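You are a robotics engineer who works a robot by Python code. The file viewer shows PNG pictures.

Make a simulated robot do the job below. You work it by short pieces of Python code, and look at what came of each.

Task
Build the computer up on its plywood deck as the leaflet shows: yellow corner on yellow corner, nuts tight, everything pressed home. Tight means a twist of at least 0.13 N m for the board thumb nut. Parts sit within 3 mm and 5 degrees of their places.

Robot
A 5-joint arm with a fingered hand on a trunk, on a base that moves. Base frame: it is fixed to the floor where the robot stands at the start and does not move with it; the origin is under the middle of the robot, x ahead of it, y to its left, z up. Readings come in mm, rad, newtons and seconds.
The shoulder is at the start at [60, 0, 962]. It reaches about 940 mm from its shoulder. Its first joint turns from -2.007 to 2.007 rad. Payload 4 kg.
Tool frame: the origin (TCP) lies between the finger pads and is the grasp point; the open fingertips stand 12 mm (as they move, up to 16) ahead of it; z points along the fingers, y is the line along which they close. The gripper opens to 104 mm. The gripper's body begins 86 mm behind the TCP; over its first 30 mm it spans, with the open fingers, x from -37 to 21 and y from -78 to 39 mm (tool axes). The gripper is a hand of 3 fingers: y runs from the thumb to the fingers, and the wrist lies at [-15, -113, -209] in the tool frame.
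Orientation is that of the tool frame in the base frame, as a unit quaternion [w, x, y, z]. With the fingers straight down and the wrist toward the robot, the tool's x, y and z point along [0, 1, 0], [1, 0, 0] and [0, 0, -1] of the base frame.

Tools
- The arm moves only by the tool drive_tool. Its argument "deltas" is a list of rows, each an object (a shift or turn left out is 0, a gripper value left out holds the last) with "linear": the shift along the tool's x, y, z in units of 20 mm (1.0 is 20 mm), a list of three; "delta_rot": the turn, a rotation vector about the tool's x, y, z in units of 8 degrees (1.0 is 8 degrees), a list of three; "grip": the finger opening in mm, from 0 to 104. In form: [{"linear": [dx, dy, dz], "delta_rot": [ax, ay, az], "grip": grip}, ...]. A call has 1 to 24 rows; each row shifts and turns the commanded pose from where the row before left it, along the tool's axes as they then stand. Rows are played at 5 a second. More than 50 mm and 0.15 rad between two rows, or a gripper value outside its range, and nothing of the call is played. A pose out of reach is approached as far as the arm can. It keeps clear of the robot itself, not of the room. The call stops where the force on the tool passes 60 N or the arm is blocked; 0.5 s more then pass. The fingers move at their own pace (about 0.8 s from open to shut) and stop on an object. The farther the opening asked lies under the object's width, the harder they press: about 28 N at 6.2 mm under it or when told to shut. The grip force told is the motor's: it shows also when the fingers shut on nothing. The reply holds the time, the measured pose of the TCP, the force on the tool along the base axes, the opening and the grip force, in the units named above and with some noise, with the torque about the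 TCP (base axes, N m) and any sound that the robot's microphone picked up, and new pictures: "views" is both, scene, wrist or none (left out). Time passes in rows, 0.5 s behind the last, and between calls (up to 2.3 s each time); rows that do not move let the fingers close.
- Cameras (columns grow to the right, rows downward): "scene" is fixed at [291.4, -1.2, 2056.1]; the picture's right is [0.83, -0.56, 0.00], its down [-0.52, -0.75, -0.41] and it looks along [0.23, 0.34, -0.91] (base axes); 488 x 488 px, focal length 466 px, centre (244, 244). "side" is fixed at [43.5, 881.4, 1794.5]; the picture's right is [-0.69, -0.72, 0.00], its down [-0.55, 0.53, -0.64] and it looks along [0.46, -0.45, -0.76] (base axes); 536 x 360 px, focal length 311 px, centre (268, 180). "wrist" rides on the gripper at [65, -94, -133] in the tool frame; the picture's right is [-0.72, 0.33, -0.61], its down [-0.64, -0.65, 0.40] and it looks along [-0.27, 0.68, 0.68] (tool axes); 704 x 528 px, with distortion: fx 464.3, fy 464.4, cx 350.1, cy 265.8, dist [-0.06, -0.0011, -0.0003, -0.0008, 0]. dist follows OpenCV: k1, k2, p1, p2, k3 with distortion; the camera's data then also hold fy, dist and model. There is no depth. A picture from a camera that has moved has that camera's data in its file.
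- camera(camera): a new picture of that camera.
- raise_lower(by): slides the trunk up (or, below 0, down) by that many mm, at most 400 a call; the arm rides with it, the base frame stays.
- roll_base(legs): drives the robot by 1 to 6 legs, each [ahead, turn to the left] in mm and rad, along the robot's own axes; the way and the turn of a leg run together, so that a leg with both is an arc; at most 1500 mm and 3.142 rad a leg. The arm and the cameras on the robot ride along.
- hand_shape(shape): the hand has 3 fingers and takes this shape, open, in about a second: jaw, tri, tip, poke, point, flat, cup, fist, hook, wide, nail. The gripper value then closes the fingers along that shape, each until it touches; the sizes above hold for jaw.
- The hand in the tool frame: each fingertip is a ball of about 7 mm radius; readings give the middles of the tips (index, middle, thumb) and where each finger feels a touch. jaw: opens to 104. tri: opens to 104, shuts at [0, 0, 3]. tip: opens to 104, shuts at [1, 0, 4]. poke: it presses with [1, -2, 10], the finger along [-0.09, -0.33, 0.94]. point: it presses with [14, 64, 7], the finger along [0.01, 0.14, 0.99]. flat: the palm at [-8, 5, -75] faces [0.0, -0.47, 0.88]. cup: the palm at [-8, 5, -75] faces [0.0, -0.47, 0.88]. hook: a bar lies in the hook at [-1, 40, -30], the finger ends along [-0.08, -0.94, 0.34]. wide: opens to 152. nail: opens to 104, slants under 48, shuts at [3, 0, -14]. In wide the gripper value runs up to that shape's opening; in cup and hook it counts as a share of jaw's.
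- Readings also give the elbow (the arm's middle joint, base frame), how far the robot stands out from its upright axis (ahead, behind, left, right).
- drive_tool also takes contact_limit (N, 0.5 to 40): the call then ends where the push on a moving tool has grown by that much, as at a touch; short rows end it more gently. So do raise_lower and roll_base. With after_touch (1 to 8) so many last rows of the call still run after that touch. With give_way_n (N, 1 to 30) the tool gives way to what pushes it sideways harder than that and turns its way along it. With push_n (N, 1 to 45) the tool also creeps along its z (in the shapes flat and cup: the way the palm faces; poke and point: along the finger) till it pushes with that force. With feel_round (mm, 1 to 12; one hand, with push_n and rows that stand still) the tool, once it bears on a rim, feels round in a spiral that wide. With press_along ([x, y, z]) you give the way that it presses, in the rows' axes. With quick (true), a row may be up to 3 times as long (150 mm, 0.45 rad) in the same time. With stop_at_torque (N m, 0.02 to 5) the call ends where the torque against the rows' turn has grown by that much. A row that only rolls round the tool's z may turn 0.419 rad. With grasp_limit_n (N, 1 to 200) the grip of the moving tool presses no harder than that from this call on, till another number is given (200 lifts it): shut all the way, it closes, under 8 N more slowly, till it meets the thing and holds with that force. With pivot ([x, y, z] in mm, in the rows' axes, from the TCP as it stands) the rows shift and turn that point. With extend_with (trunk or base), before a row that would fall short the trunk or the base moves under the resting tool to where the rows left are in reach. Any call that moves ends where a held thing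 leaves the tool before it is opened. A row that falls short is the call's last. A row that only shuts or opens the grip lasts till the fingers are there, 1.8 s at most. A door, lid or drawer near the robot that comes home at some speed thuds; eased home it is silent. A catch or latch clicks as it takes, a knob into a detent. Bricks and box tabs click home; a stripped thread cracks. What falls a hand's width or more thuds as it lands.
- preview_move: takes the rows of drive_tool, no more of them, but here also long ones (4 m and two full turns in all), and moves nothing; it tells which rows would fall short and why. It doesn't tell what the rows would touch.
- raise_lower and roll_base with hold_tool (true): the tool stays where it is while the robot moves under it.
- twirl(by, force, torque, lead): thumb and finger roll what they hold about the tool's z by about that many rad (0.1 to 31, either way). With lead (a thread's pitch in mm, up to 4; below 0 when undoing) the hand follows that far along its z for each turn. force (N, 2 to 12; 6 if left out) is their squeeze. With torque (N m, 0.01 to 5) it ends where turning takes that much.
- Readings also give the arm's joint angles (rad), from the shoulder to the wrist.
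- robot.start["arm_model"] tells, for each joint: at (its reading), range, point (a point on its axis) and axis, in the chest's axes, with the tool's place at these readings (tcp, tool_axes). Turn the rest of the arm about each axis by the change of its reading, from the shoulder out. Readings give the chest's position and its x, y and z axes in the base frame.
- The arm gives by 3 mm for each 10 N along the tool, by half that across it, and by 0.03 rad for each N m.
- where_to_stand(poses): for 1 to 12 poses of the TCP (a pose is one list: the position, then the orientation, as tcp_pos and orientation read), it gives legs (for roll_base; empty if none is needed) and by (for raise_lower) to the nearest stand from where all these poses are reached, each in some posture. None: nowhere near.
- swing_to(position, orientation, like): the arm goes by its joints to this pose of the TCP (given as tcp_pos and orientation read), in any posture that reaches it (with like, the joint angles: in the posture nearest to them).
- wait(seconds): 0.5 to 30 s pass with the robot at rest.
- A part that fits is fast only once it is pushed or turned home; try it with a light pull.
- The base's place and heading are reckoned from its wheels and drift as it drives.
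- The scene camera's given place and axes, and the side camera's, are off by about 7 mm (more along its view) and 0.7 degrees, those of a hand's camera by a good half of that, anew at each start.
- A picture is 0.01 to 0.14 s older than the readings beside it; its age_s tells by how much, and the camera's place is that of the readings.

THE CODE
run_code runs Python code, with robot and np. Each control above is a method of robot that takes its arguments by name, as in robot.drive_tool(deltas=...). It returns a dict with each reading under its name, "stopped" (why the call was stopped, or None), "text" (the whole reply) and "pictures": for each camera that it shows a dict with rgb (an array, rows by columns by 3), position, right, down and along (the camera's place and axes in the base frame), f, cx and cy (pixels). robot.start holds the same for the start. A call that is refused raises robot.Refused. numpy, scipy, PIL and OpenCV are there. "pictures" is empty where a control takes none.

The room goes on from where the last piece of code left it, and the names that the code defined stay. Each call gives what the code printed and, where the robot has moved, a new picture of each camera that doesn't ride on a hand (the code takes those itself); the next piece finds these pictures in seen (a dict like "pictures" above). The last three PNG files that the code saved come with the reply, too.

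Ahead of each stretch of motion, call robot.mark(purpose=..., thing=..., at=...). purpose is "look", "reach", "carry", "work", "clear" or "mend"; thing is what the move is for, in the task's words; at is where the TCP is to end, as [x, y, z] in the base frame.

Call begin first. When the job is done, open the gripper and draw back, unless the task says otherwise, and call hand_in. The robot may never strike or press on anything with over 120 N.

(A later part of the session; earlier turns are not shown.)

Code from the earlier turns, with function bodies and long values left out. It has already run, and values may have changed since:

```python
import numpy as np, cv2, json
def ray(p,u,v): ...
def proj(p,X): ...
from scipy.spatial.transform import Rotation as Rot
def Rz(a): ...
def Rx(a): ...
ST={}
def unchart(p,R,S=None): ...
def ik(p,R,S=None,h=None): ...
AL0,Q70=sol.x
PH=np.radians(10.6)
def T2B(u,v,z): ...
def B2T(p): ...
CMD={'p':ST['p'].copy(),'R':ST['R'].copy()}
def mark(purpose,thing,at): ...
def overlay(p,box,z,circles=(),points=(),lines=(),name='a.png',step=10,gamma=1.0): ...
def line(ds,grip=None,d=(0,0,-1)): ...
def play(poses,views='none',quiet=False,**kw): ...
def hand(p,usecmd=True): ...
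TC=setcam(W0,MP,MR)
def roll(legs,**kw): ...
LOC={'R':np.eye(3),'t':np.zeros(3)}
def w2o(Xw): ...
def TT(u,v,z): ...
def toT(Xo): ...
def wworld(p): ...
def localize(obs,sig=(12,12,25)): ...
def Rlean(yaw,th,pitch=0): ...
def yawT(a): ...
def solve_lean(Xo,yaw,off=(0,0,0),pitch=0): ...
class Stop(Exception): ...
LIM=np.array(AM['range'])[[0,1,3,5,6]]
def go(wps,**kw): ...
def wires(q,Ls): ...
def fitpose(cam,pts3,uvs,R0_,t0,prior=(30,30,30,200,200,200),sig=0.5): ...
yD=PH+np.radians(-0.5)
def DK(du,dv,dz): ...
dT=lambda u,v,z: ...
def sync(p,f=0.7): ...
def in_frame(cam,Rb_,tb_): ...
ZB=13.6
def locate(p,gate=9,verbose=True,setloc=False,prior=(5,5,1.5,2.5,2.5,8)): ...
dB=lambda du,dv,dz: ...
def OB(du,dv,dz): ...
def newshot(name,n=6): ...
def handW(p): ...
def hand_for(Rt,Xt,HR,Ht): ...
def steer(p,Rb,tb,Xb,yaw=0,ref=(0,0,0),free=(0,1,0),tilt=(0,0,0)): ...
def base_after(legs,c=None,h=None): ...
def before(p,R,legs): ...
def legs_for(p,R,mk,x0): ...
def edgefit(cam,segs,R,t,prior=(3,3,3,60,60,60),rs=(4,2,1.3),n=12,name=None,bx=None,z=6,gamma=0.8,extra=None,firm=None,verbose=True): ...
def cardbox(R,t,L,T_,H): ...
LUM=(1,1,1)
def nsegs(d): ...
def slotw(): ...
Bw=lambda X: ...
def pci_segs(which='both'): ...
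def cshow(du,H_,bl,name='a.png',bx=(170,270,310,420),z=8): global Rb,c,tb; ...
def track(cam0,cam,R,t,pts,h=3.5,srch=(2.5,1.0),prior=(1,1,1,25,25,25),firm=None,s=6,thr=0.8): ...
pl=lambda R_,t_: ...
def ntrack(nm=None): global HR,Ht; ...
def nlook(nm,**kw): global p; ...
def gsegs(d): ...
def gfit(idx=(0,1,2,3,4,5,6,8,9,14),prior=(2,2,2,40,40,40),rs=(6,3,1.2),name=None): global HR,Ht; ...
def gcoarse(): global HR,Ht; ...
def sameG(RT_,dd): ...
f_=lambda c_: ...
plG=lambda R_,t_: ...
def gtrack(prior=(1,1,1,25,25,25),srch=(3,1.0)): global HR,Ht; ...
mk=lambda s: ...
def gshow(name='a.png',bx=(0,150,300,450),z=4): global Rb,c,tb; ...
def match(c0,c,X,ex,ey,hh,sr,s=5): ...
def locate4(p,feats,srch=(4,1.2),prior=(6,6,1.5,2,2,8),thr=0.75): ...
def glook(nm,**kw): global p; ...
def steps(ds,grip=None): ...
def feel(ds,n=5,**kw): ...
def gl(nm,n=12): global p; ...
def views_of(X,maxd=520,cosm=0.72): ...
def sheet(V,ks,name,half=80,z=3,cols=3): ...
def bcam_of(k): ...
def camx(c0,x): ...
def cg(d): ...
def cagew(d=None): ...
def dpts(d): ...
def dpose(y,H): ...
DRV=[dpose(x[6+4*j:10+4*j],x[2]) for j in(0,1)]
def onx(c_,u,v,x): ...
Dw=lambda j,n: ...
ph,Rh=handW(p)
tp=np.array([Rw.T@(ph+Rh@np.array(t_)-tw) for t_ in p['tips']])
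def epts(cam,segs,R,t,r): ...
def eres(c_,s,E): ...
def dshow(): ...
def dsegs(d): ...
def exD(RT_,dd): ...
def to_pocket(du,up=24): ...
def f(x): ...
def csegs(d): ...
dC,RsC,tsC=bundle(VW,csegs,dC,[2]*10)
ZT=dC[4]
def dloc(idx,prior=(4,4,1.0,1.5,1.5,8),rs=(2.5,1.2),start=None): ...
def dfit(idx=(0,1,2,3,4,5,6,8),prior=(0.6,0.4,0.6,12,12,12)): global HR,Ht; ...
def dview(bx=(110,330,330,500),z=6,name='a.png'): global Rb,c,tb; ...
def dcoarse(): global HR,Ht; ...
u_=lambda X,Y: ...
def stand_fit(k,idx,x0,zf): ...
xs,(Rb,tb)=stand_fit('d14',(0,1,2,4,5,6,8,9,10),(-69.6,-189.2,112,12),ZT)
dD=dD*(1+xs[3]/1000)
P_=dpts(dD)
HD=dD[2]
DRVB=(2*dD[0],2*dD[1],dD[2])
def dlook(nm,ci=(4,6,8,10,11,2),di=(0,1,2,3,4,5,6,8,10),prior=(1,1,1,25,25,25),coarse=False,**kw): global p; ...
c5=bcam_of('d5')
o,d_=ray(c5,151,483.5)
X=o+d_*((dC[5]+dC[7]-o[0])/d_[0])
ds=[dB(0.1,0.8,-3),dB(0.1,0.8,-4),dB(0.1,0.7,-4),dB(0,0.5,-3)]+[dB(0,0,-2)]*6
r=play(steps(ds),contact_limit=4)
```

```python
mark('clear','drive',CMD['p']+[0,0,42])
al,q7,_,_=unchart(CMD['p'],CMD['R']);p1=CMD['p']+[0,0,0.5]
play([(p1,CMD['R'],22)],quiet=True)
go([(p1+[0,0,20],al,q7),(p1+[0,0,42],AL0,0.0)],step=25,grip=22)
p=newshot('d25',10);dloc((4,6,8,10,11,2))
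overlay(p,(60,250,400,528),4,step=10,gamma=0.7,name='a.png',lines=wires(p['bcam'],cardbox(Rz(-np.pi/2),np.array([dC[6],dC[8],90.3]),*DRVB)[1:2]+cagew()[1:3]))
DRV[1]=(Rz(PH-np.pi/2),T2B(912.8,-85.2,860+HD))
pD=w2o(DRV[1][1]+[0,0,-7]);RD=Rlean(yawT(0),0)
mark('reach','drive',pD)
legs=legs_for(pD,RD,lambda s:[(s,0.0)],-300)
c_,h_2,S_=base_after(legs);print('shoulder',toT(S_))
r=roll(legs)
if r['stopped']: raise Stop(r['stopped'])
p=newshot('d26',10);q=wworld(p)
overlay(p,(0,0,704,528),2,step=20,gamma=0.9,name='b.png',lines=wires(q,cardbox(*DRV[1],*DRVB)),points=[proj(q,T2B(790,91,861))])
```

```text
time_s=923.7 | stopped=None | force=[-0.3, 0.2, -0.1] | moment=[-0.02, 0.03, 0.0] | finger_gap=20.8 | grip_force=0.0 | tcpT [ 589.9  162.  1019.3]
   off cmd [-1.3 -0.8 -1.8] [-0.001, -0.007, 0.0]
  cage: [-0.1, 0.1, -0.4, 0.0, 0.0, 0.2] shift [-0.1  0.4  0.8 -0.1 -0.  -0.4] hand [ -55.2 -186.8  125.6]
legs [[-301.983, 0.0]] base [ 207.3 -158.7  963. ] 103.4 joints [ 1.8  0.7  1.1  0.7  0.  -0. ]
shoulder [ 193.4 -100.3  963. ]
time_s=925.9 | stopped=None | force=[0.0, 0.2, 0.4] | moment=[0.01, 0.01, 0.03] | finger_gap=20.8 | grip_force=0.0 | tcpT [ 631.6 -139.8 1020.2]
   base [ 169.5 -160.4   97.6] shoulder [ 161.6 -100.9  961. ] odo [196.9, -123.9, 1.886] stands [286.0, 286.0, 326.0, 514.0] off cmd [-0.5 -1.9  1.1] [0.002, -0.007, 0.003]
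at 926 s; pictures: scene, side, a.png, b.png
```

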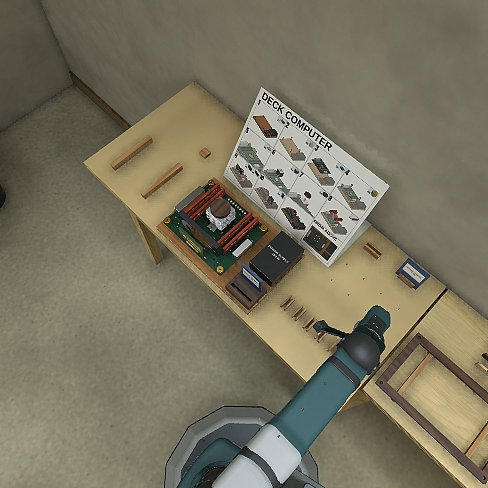

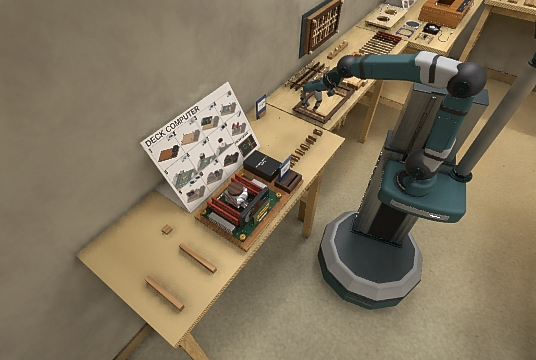

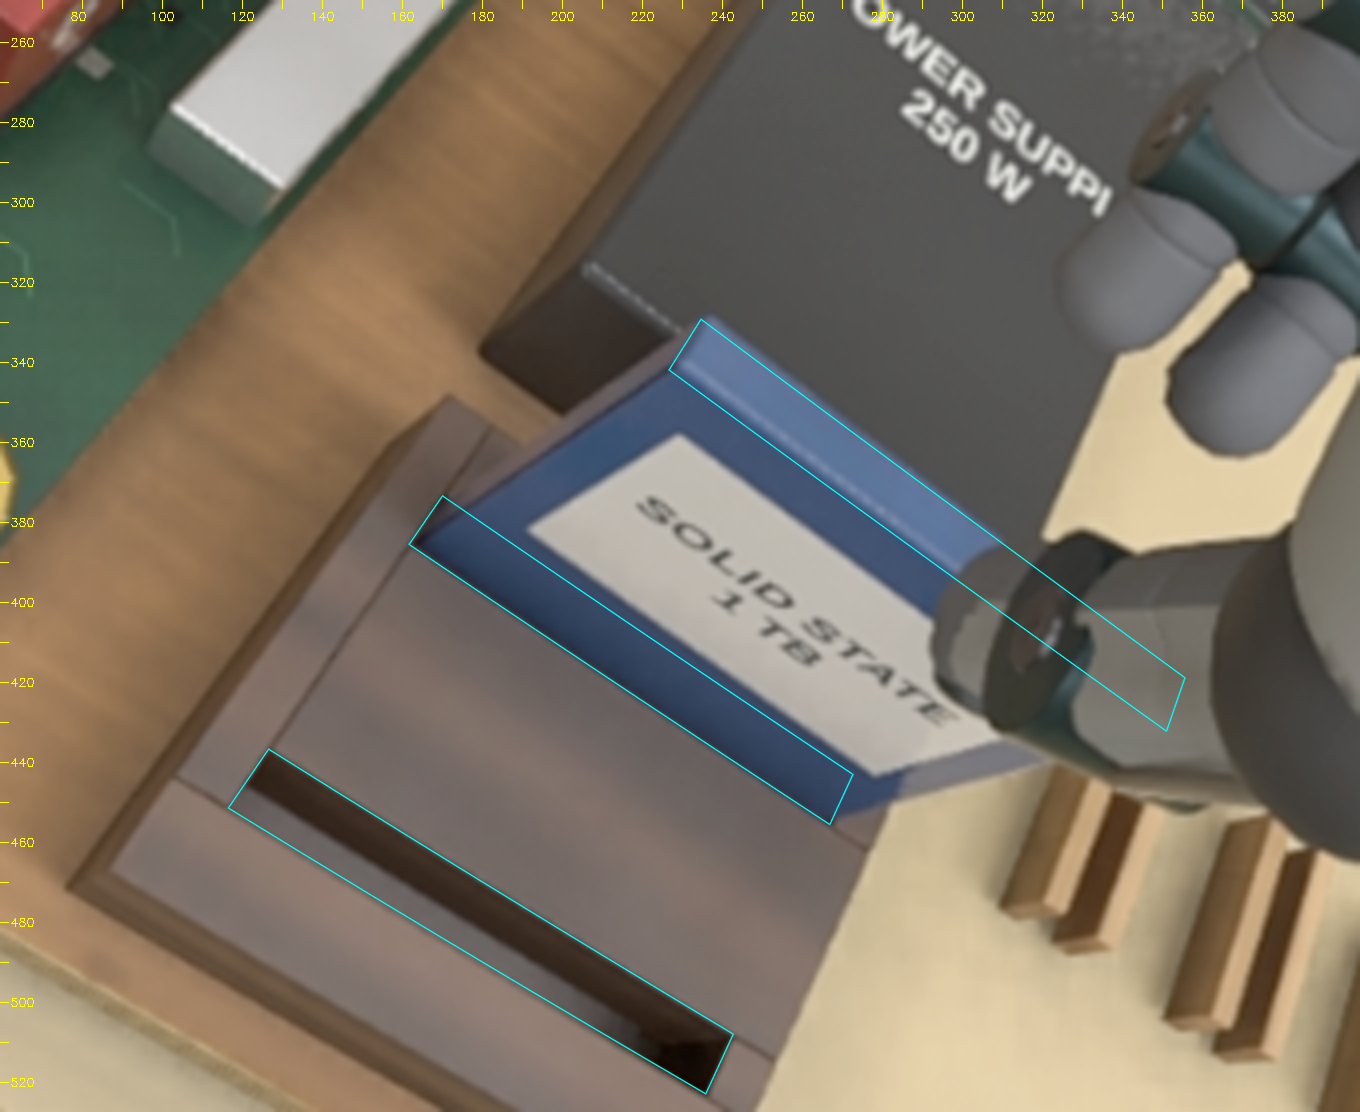

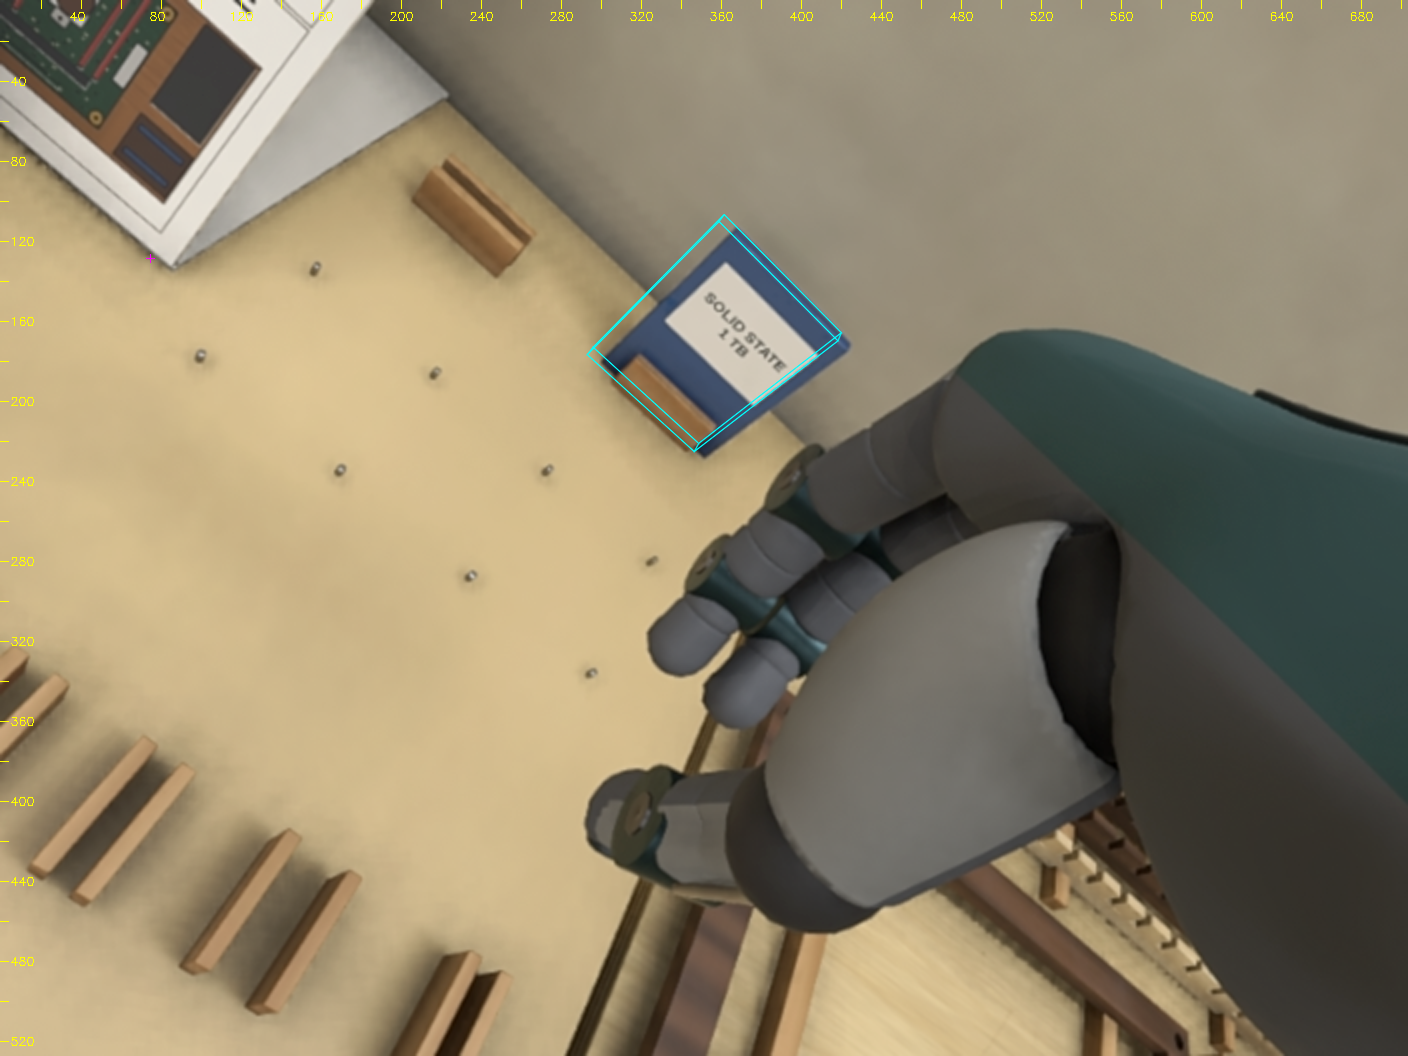

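```python
ob=[(p,Dw(1,n),uv) for n,uv in dict(TL=(362.8,130.8),BL=(332.3,159.8),TR=(408.3,176.8),BR=(375.8,201.8),bR=(351.8,229.3),tRB=(425.3,171.8)).items()]+[(p,T2B(790,91,861),(86.3,133.3))]
localize(ob,sig=(20,20,15));q=wworld(p)
Rw,tw=edgefit(q,[dsegs(dD)[i] for i in(0,1,2,11,12,13,6,14)],*DRV[1],prior=(3,3,1,5,5,5),rs=(2.5,1.2));print(B2T(tw))
sync(p,0.6)
pp,RR,al,q7,th=solve_lean(w2o(tw+[0,0,-11]),yawT(-0.1),off=(-1,0,4));print('lean',np.degrees(th),toT(pp))
t0=toT(CMD['p']);t1=toT(pp)
go([(TT(t1[0]-70,t1[1],1016),al,q7),(pp+dT(-8,0,50),al,q7),(pp+[0,0,29],al,q7)],step=45,grip=22)
p=newshot('d27',10);q=wworld(p)
Rw,tw=edgefit(q,[dsegs(dD)[i] for i in(0,1,2,3,4,5,6,7,10)],Rw,tw,prior=(3,3,0.7,10,10,10),rs=(4,2,1.2),name='a.png',z=4)
def grip_report():
    global ph,Rh,tp
    ph,Rh=handW(p);tp=np.array([Rw.T@(ph+Rh@np.array(t_)-tw) for t_ in p['tips']])
    print(B2T(tw),np.round(np.degrees(Rot.from_matrix(Rz(-PH)@Rw@Rz(np.pi/2)).as_rotvec()),2).tolist(),'tips',np.round(tp,1).tolist(),'hand rot',np.round(np.degrees(Rot.from_matrix(Rw.T@Rh@np.diag([-1,1,-1.])).as_rotvec()),2).tolist())
grip_report()
```

```text
localize [ 1.2 -2.1 -7.1] res px [-0.2 -0.9 -0.6 -0.3  1.6  0.4  1.   0.8  0.5 -0.   0.9 -0.9 -1.3 -0.2] shoulderT [193.  -98.6 961. ] dyaw deg -6.12
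  edgefit 96 of 96 med [ 0.1  0.2  0.   0.   0.  -0.1 -0.1 -0.2] shift [ 2.1  0.  -1.9  4.1 -0.   0.5] sd [0.9 0.1 0.5 2.6 4.3 4.3]
[914.8 -85.6 957.7]
lean 0.008449330142143385 [914.8 -84.6 950.7]
time_s=927.9 | stopped=None | force=[0.3, 0.3, -0.3] | moment=[0.02, -0.01, 0.01] | finger_gap=20.8 | grip_force=0.0 | tcpT [ 880.6 -162.3  981.5]
   off cmd [-0.5  1.6  1.8] [0.003, -0.006, -0.002]
  edgefit 53 of 108 med [-0.7  0.  -1.  -0.1  0.2  0.3  0.1  0.   0.9] shift [ -1.9  -0.9   0.1  -0.  -10.2  -3.5] sd [0.4 0.1 0.6 3.8 2.5 4.3]
[912.8 -86.1 957.8] [0.12, -0.62, -0.17] tips [[-8.9, 20.2, 18.4], [8.2, 20.5, 18.7], [-2.8, -17.9, 20.4]] hand rot [-0.3, -0.04, -0.01]
at 928 s; pictures: scene, side, a.png
```

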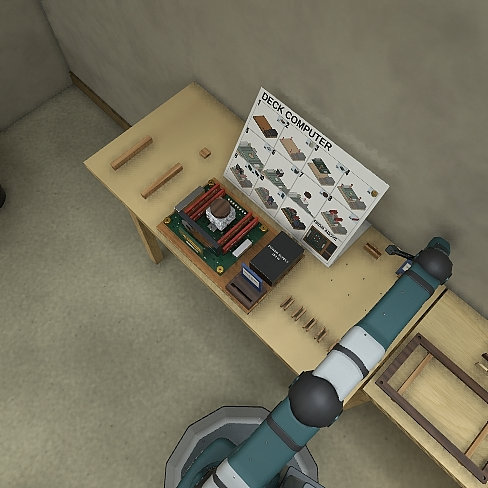

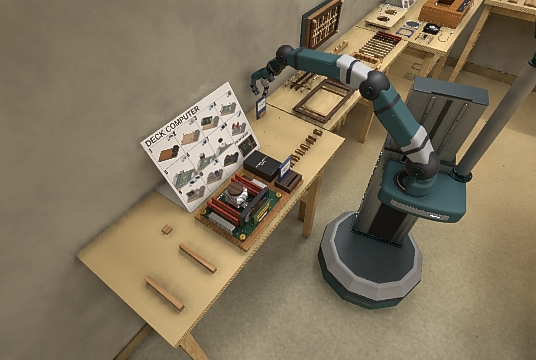

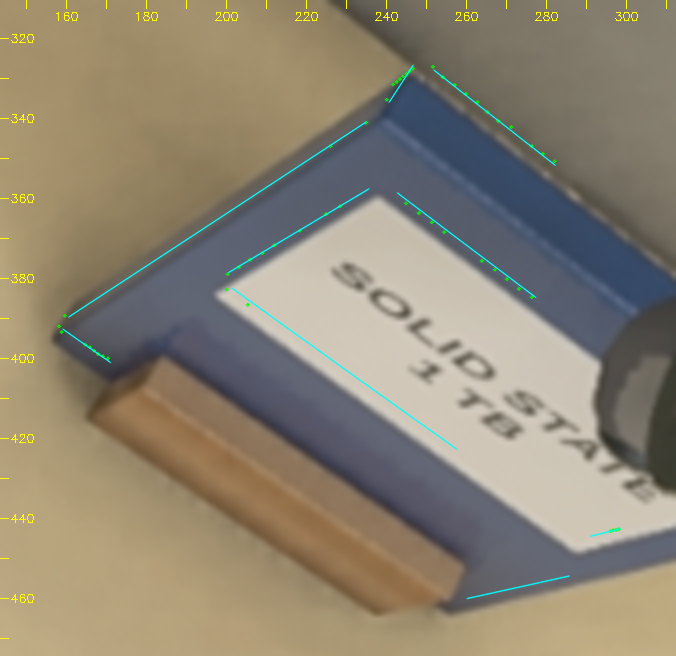

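```python
Rw,tw,res=fitpose(q,[P_[n] for n in('TL','BL','BR','bL','bR')],[(238,359.5),(197.3,384.2),(287.7,449),(156.5,395.2),(256,464)],Rz(PH-np.pi/2),T2B(912,-86,860+HD),prior=(5,5,1,8,8,8));print(res)
Rw,tw=edgefit(q,[dsegs(dD)[i] for i in(0,1,2,3,4,6,7)],Rw,tw,prior=(2,2,0.7,8,8,8),rs=(2,1.2),name='a.png',z=4);grip_report()
e=np.array([0,-0.7,-11.])-Rw.T@(ph+Rh@[-1,0,4]-tw);print(e)
assert abs(e[0])<5 and abs(e[1])<6
p1=CMD['p']+LOC['R']@Rw@e;al,q7,_,_=unchart(CMD['p'],CMD['R'])
go([(p1+[0,0,15],al,q7),(p1,al,q7)],step=14,quiet=True)
p=newshot('d28',10);q=wworld(p)
Rw,tw=edgefit(q,[dsegs(dD)[i] for i in(0,1,2,4,5,6,7,10)],Rw,tw,prior=(2,2,0.7,10,10,10),rs=(3,1.2),name='b.png',z=4);grip_report()
```

```text
[ 0.1  0.2 -0.3 -0.4  0.2 -0.2 -0.3  0.   0.3  0.3]
  edgefit 83 of 84 med [ 0.1 -0.  -0.2 -0.   0.2 -0.2 -0. ] shift [ 0.4  0.  -0.4 -2.7  3.5  6.9] sd [0.3 0.2 0.6 3.1 2.2 2.9]
[911.9 -86.9 956.7] [0.12, -0.06, 0.1] tips [[-9.6, 20.9, 19.7], [7.5, 21.1, 20.0], [-3.7, -17.2, 21.3]] hand rot [0.26, -0.03, -0.28]
[  2.4  -3.3 -31. ]
  edgefit 93 of 96 med [ 0.1 -0.  -0.1  0.   0.  -0.   0.  -0. ] shift [-0.  -0.3 -0.3 -0.9  3.7 -1. ] sd [0.4 0.1 0.5 1.7 2.3 2.8]
[911.9 -87.2 956.4] [0.11, 0.16, 0.05] tips [[-6.3, 15.9, -9.6], [10.8, 16.1, -9.3], [-0.3, -22.3, -8.2]] hand rot [0.62, -0.18, -0.2]
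at 929 s; pictures: scene, side, a.png, b.png
```

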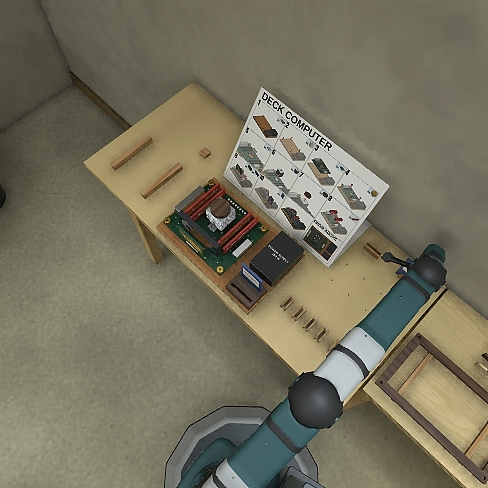

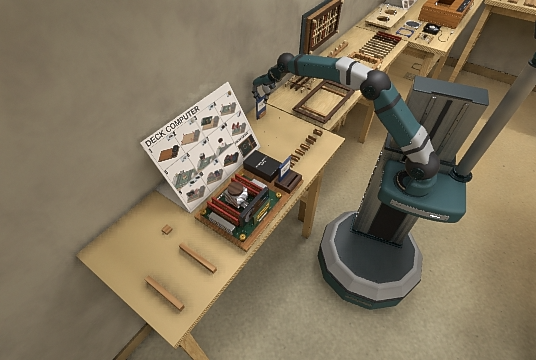

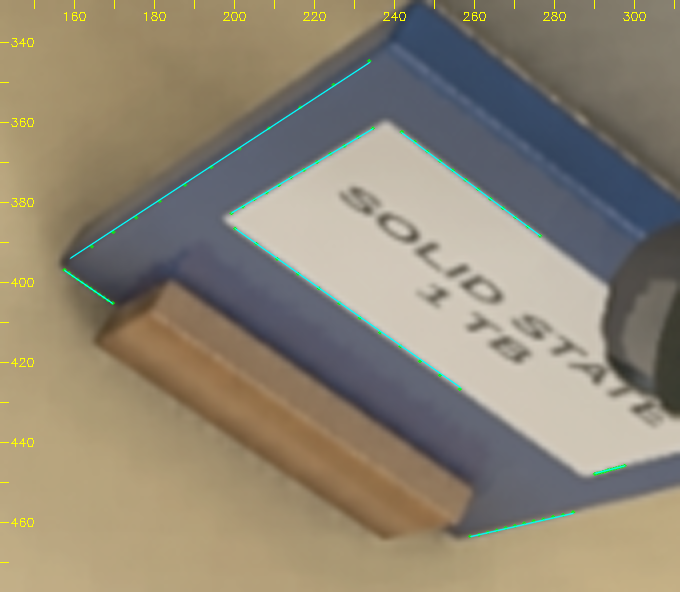

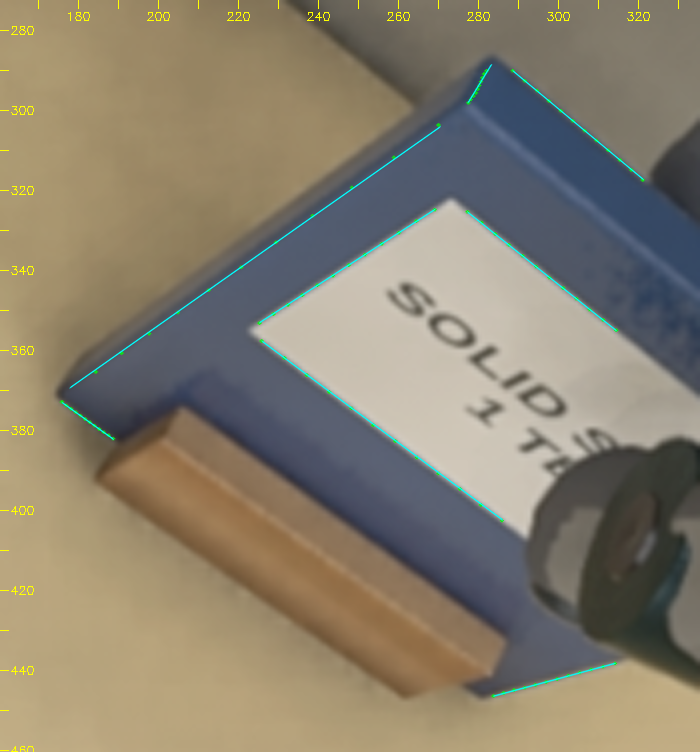

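```python
p1=CMD['p']+LOC['R']@Rw@[-0.5,2.3,-1.8]
r=play([(p1,CMD['R'],None),(p1,CMD['R'],0),(p1,CMD['R'],0)],grasp_limit_n=7.9);print(r['fingertips'])
assert r['grip_force']>5 and r['finger_gap']>1.5
ph1=ph+(p1-p['cp'])@LOC['R'];HR,Ht=Rh.T@Rw,Rh.T@(tw-ph1)
mark('carry','drive',OB(dC[5],dC[8],82))
r=play(line([3,7,11,13],d=(0,0,1)));print(r['fingertips'])
p=newshot('d29',10);dcoarse();dfit((0,1,2,3,4,5,6,8,10),prior=(3,3,3,50,50,50))
overlay(p,(150,270,370,480),5,step=10,gamma=0.8,lines=wires(TC,cardbox(HR,Ht,*DRVB)+[np.array([Ht+HR@P_[n] for n in('TL','TR','BR','BL','TL')])]))
```

```text
time_s=930.6 | stopped=None | force=[-0.2, -1.3, 1.1] | moment=[-0.05, -0.03, 0.0] | finger_gap=2.1 | grip_force=7.6 | tcpT [ 878.6 -166.2  947.7]
   > mean force: [0.19, -0.1, 0.11]
   > touch: [[7.3, 3.4, 4.2], [-12.0, 2.5, 3.5], [-1.0, -4.2, 2.7]]
   off cmd [-0.9 -0.7  0.8] [0.0, -0.008, 0.005]
[[5.3, 8.4, 4.7], [-11.2, 7.2, 4.4], [0.2, -9.7, 2.8]]
time_s=931.9 | stopped=None | force=[0.2, -1.2, -0.6] | moment=[0.0, 0.01, 0.0] | finger_gap=1.6 | grip_force=7.4 | tcpT [ 879.1 -164.9  983.8]
   > touch: [[6.4, 3.3, 3.5], [-10.9, 2.2, 3.8], [0.3, -4.2, 2.6]]
   off cmd [-0.7  0.6  2.9] [-0.001, -0.007, 0.005]
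[[6.8, 7.4, 3.5], [-11.3, 6.5, 4.1], [0.7, -10.1, 2.6]]
  edgefit 102 of 108 med [ 0.1  0.  -0.  -0.2 -0.2 -0.1 -0.3 -0.1  0.1] shift [ 0.4 -1.2 -1.4 -8.5  3.2 -0.5] sd [0.2 0.4 0.6 2.2 1.7 3.4]
  in hand [-0.27, 0.3, -8.5] rot [1.44, 0.39, 1.77] tips in drive [[-7.2, 7.2, -11.9], [10.9, 6.8, -12.4], [-0.6, -10.1, -11.4]]
at 932 s; pictures: scene, side, a.png
```

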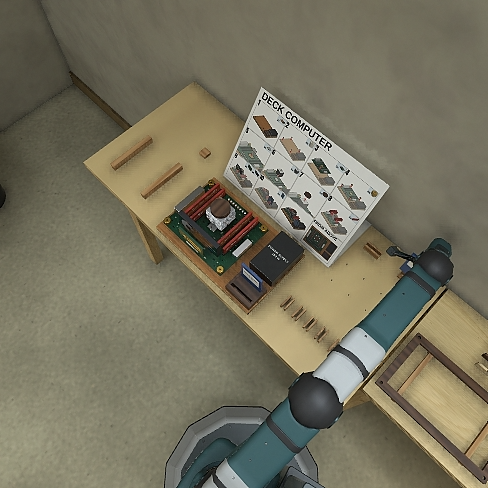

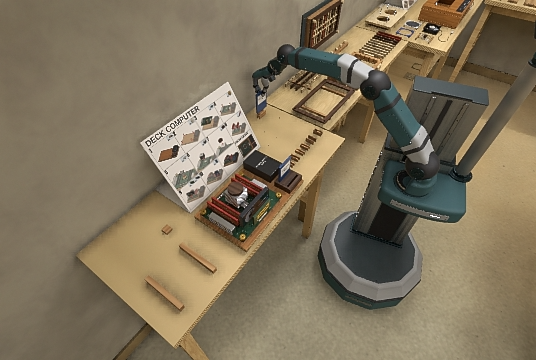

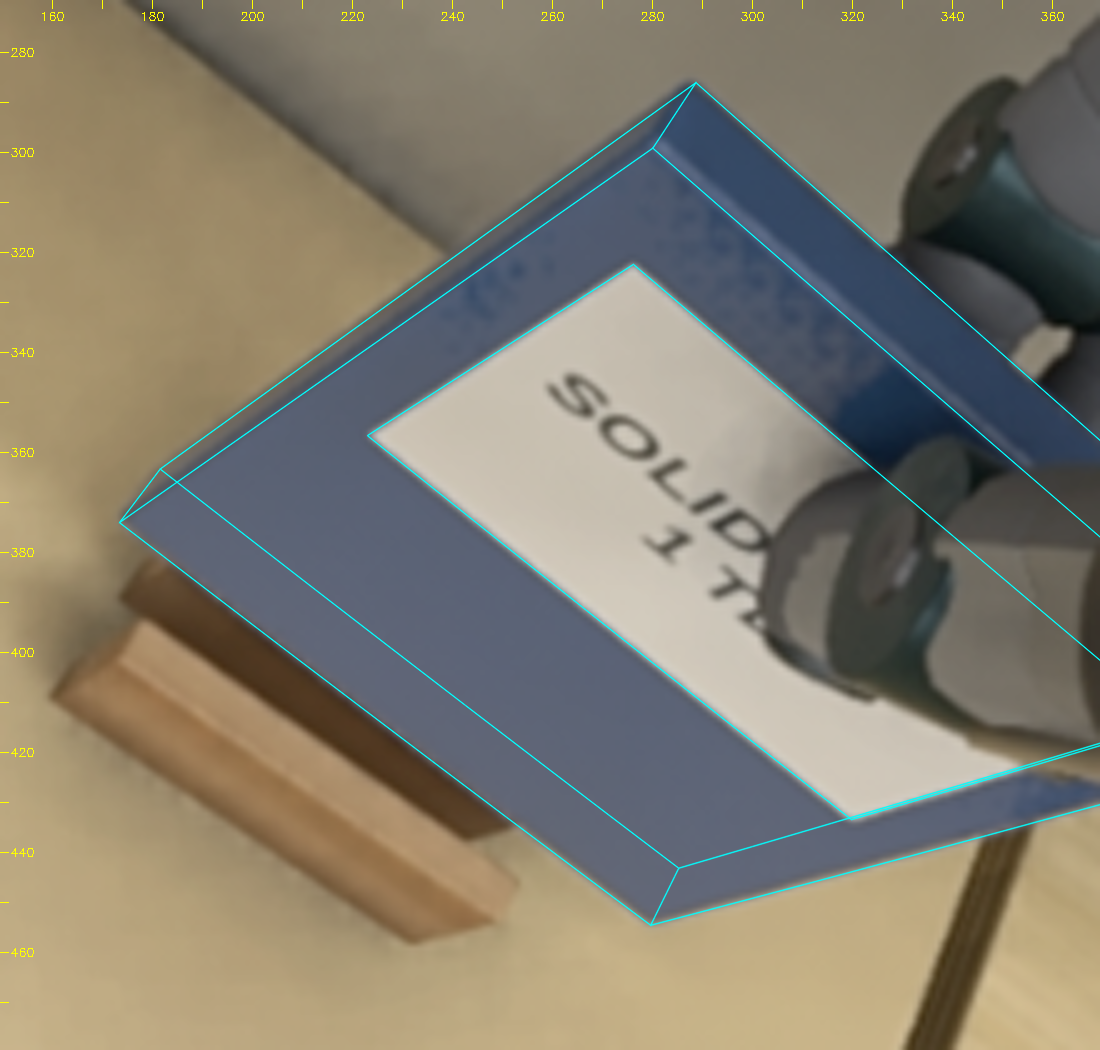

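```python
def to_pocket(du,up=22,tilt=1.7,dv=-188.2):
    Rt=LOC['R']@Rz(yD)@Rx(np.radians(tilt))@Rz(-np.pi/2)
    pS,RS=hand_for(Rt,OB(du,dv,ZT+up)+Rt@[0,0,HD],HR,Ht)
    legs=legs_for(pS,RS,lambda s:[(s,0.0)],300)
    pB,RB=before(pS,RS,legs);al,q7,off,_=unchart(pB,RB);print('before',toT(pB),al-AL0,q7,off,[round(float(v),2) for v in ik(pB,RB)],LIM[1])
    return pB,al,q7,legs
sync(p,0.6)
pB,al,q7,legs=to_pocket(dC[5]-5)
t0=toT(CMD['p']);t1=toT(pB)
go([(TT(t0[0]-45,t0[1],t0[2]+22),al,q7),(TT((t0[0]+t1[0])/2,(t0[1]+t1[1])/2,t1[2]),al,q7),(pB,al,q7)],step=34)
assert ST['r']['finger_gap']>0.3
r=roll(legs)
if r['stopped']: raise Stop(r['stopped'])
p=newshot('d30',12)
c=dict(in_frame(wworld(p),Rz(yD),DK(0,0,ZB)),rgb=p['rgb'])
overlay(p,(0,200,440,528),3.2,step=10,gamma=0.8,lines=wires(c,cagew()[:3])+wires(TC,cardbox(HR,Ht,*DRVB)))
```

```text
legs [[258.698, 0.0]] base [146.   94.9 961. ] 103.7 joints [ 1.7 -0.2  2.1  0.6  0.  -0. ]
before [ 614.4  -52.1 1021. ] -0.026203653462871124 0.036207996519278515 -1.945074530334916e-12 [1.74, -0.24, 2.12, 0.59, 0.04, -0.0] [-0.3  2.7]
time_s=934.5 | stopped=None | force=[0.6, 0.1, -0.8] | moment=[-0.03, 0.02, 0.01] | finger_gap=2.1 | grip_force=8.1 | tcpT [ 584.9  -98.9 1020.1]
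   > touch: [[6.9, 3.0, 4.1], [-10.7, 1.4, 3.4], [0.0, -3.6, 2.9]]
   off cmd [-0.8  0.6 -0.9] [-0.001, -0.007, 0.0]
time_s=936.5 | stopped=None | force=[0.1, 0.1, -0.7] | moment=[0.01, 0.03, 0.01] | finger_gap=2.2 | grip_force=7.9 | tcpT [ 548.9  154.8 1019. ]
   > touch: [[6.5, 3.1, 4.9], [-10.8, 1.5, 4.1], [1.1, -4.4, 3.2]]
   base [134.9  96.   97.6] shoulder [127.  155.5 961.7] odo [114.7, 123.0, 1.886] stands [286.0, 286.0, 326.0, 466.0] off cmd [-1.6 -1.9 -2.7] [-0.001, -0.007, 0.0]
at 937 s; pictures: scene, side, a.png
```

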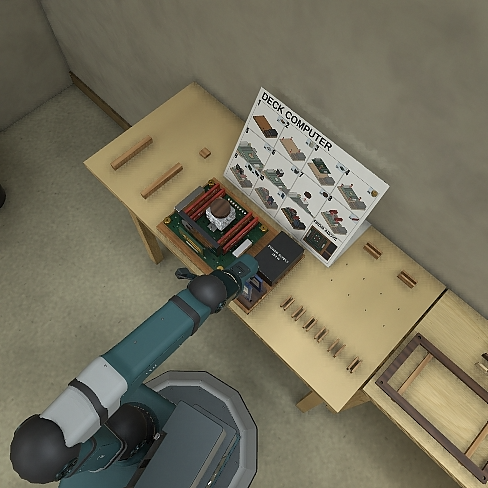

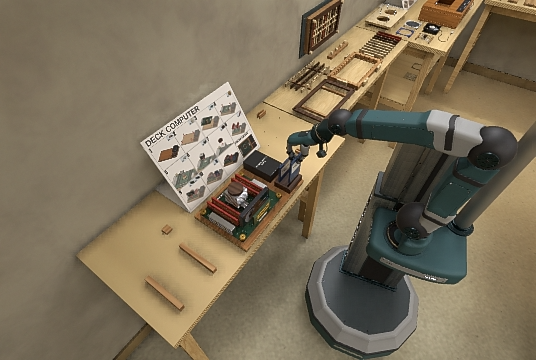

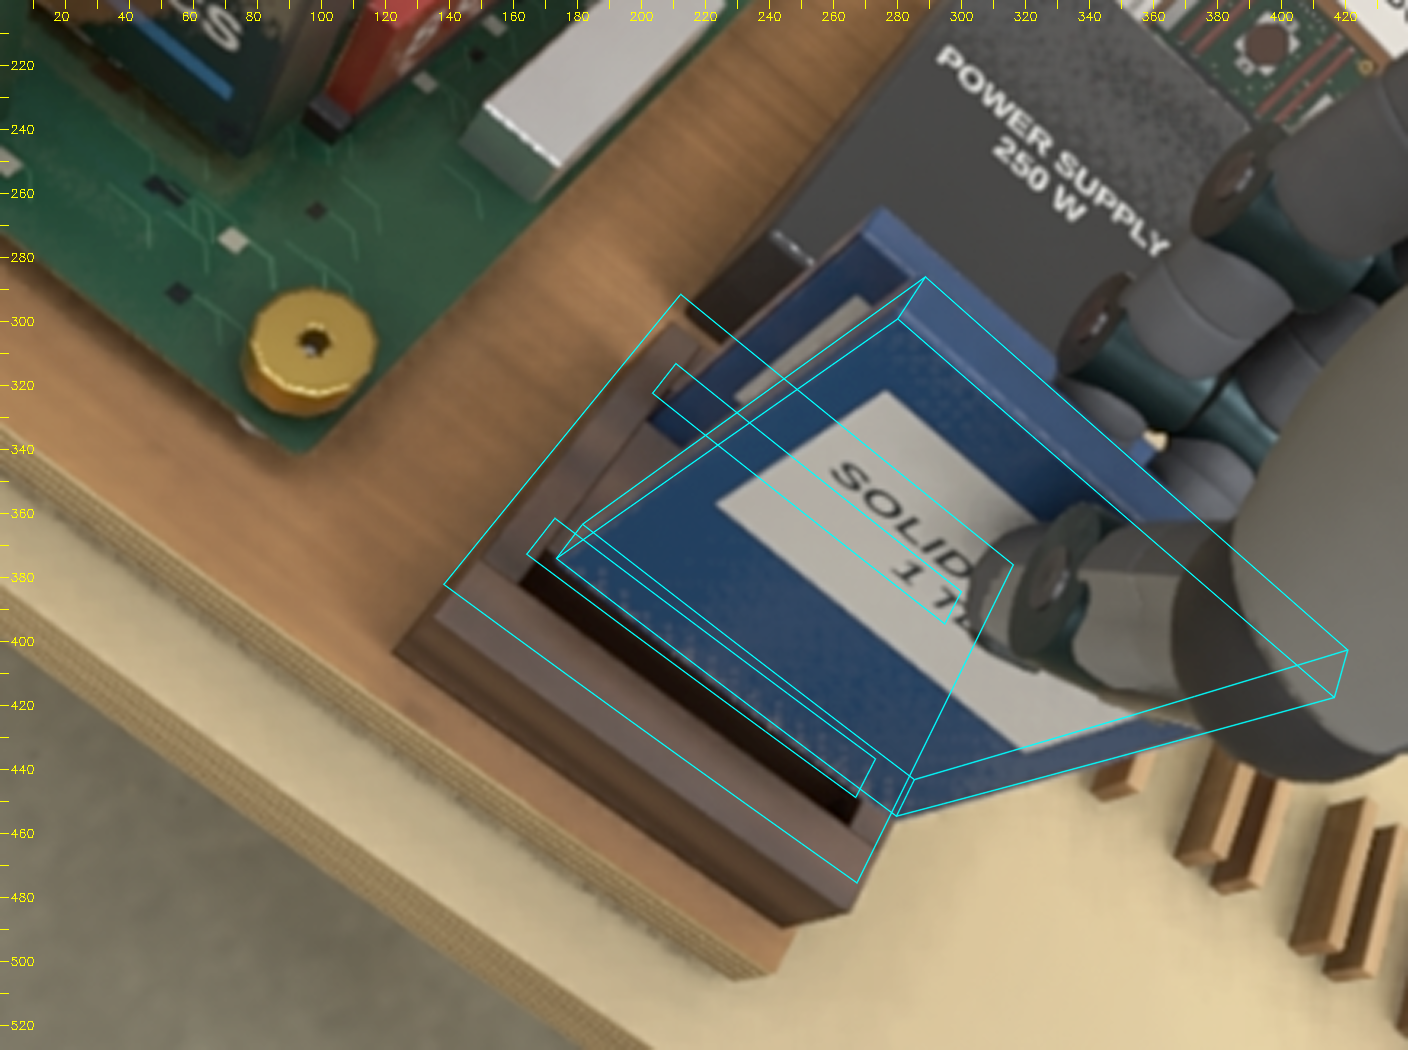

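```python
Pc=cg(dC)
localize([(p,Bw(Pc[n]),uv) for n,uv in dict(fLF=(162.1,382.1),fRF=(265.2,457.7),tFL=(135.2,392.4),tFR=(265.5,484.3),tBL=(209.6,300.2)).items()],sig=(15,15,20))
_cs=csegs
def csegs(d):
    u0,u1,v0,v1,zt,uF,uB,w_,vc,l=d
    return _cs(d)+[((uF-w_,vc+l-2,zt),(uF-w_,vc-l+2,zt),LUM),((uF-w_+0.8,vc+l,zt),(uF+1,vc+l,zt),LUM),((uF-w_+0.8,vc-l,zt),(uF+0.5,vc-l,zt),LUM),((u0,v1-2,zt),(u0,v0+2,zt),LUM),((u0+1,v0,zt),(uF-2,v0,zt),LUM),((u0+1,v1,zt),(u1-2,v1,zt),LUM),((uF+6,vc+l,zt),(uB-10,vc+l,zt),LUM)]  #12..
dloc((12,13,14,15,16,17));dfit((0,1,2,3,4,5,6,8,10),prior=(1,1,1,25,25,25));dview(bx=(120,340,310,500),z=7)
ph_c=p['bp'].copy();keep=(p['bcam'],p['bR'],p['bp']);locate(p,gate=4);p['bcam'],p['bR'],p['bp']=keep
print('FK z',hand(p)[0][2]-DK(0,0,ZB)[2])
```

```text
localize [-4.1 -3.7  3.6] res px [-0.8  0.1  0.5  0.3 -0.2 -0.2  0.7  0.9  0.3 -1.6] shoulderT [135.9 156.2 961.7] dyaw deg -5.91
  cage: [0.1, -0.1, 0.1, -0.0, -0.1, 0.3] shift [-0.2  0.   1.2  0.2 -0.   3.5] hand [ -94.8 -190.5  124.4]
  edgefit 99 of 108 med [ 0.2  0.  -0.  -0.2 -1.3 -0.1 -0.2 -0.   0. ] shift [ 0.2 -0.1 -0.5  7.3 -3.2  7. ] sd [0.1 0.3 0.5 2.1 1.7 3. ]
  in hand [-0.03, 0.16, -9.03] rot [1.85, 0.2, 2.18] tips in drive [[-7.1, 7.4, -12.3], [11.1, 7.2, -12.9], [-0.3, -9.9, -12.0]]
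  top [ -94.9 -190.7  133.4] rot du,dv,z [1.4, 0.02, -0.35] foot left,mid,right [[-94.74, -153.4, 34.66], [-94.96, -188.28, 33.81], [-95.17, -223.15, 32.95]]
  located with 6 chips, rms 0.06 shift [-0.2 -0.6  1.   0.2 -0.6  2.9] hand [ -94.7 -190.8  124.1]
FK z 123.12971158915673
at 937 s; pictures: a.png
```

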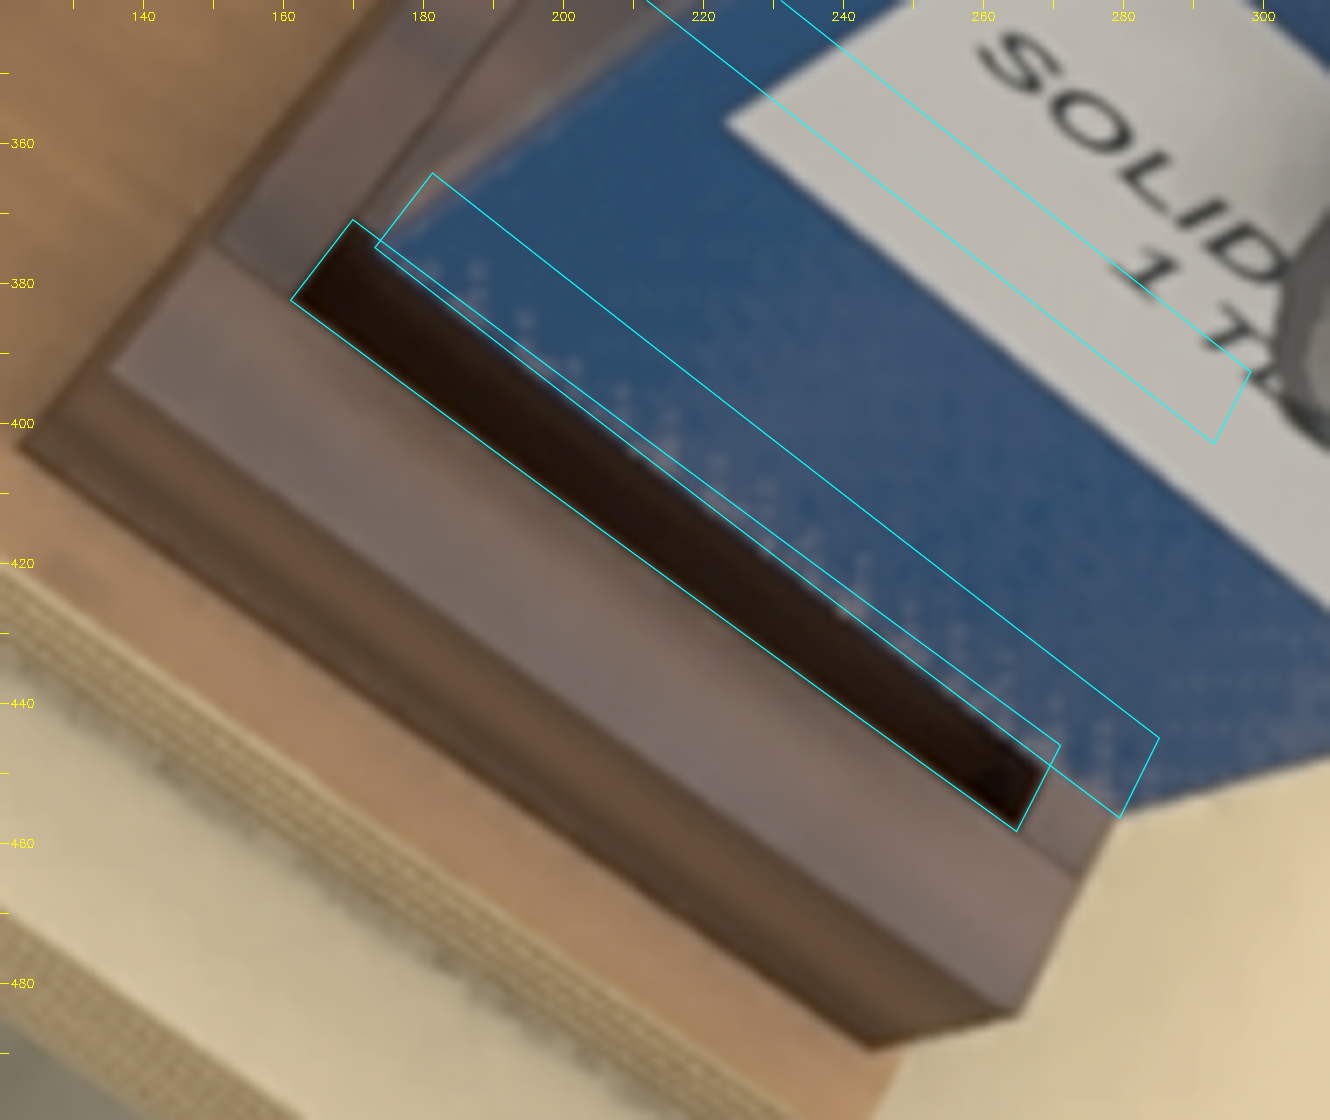

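```python
DI=(0,1,2,3,16,5,6,8,10);CI=(12,13,14,15,16,17)
dfit(DI,prior=(1,1,1,25,25,25));dview(name=None)
p1,al1,q1=steer(p,Rb,tb,(dC[5],dC[8]+0.4,ZT+3.0),yaw=-np.pi/2,ref=(0,0,-HD),free=(0,1,0))
go([(p1+[0,0,8],al1,q1),(p1,al1,q1)],step=9,quiet=True);print(ST['r']['finger_gap'])
dlook('d31',ci=CI,di=DI,bx=(140,345,310,490))
```

```text
edgefit 108 of 108 med [ 0.2  0.2 -0.  -0.2 -0.4 -0.2 -0.1  0.   0. ] shift [ 0.1 -0.3 -0.4 -1.7  1.7 -0.1] sd [0.1 0.3 0.4 1.8 1.3 3. ]
  in hand [0.09, -0.17, -9.44] rot [1.76, 0.3, 2.17] tips in drive [[-6.9, 7.7, -12.7], [11.2, 7.5, -13.3], [-0.2, -9.6, -12.3]]
  top [ -95.3 -190.6  133.8] rot du,dv,z [1.5, -0.08, -0.35] foot left,mid,right [[-94.93, -153.13, 35.13], [-95.14, -188.0, 34.22], [-95.35, -222.88, 33.3]]
  tilt deg 1.25 off 0.0003 move [  3.4   0.3 -18.4]
2.4
  edgefit 108 of 108 med [-0.   0.2  0.1 -0.1 -0.2 -0.  -0.1 -0.   0. ] shift [ 0.4  0.2 -0.5 17.6 -4.9 19.7] sd [0.1 0.3 0.4 1.7 1.2 3.3]
  in hand [0.45, 0.06, -9.96] rot [2.76, 0.01, 3.3] tips in drive [[-6.8, 7.6, -13.1], [11.3, 7.8, -13.7], [0.3, -9.5, -13.0]]
  cage: [0.4, -0.3, None, -0.0, 0.0, 0.4] shift [ 0.2 -0.5  1.8  0.6  0.   2.1] hand [ -91.9 -190.9  106.4]
  top [ -92.1 -190.6  116.3] rot du,dv,z [1.12, 1.08, -1.2] foot left,mid,right [[-93.25, -153.79, 17.43], [-93.99, -188.66, 16.75], [-94.73, -223.53, 16.07]]
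at 938 s; pictures: scene, side, a.png
```

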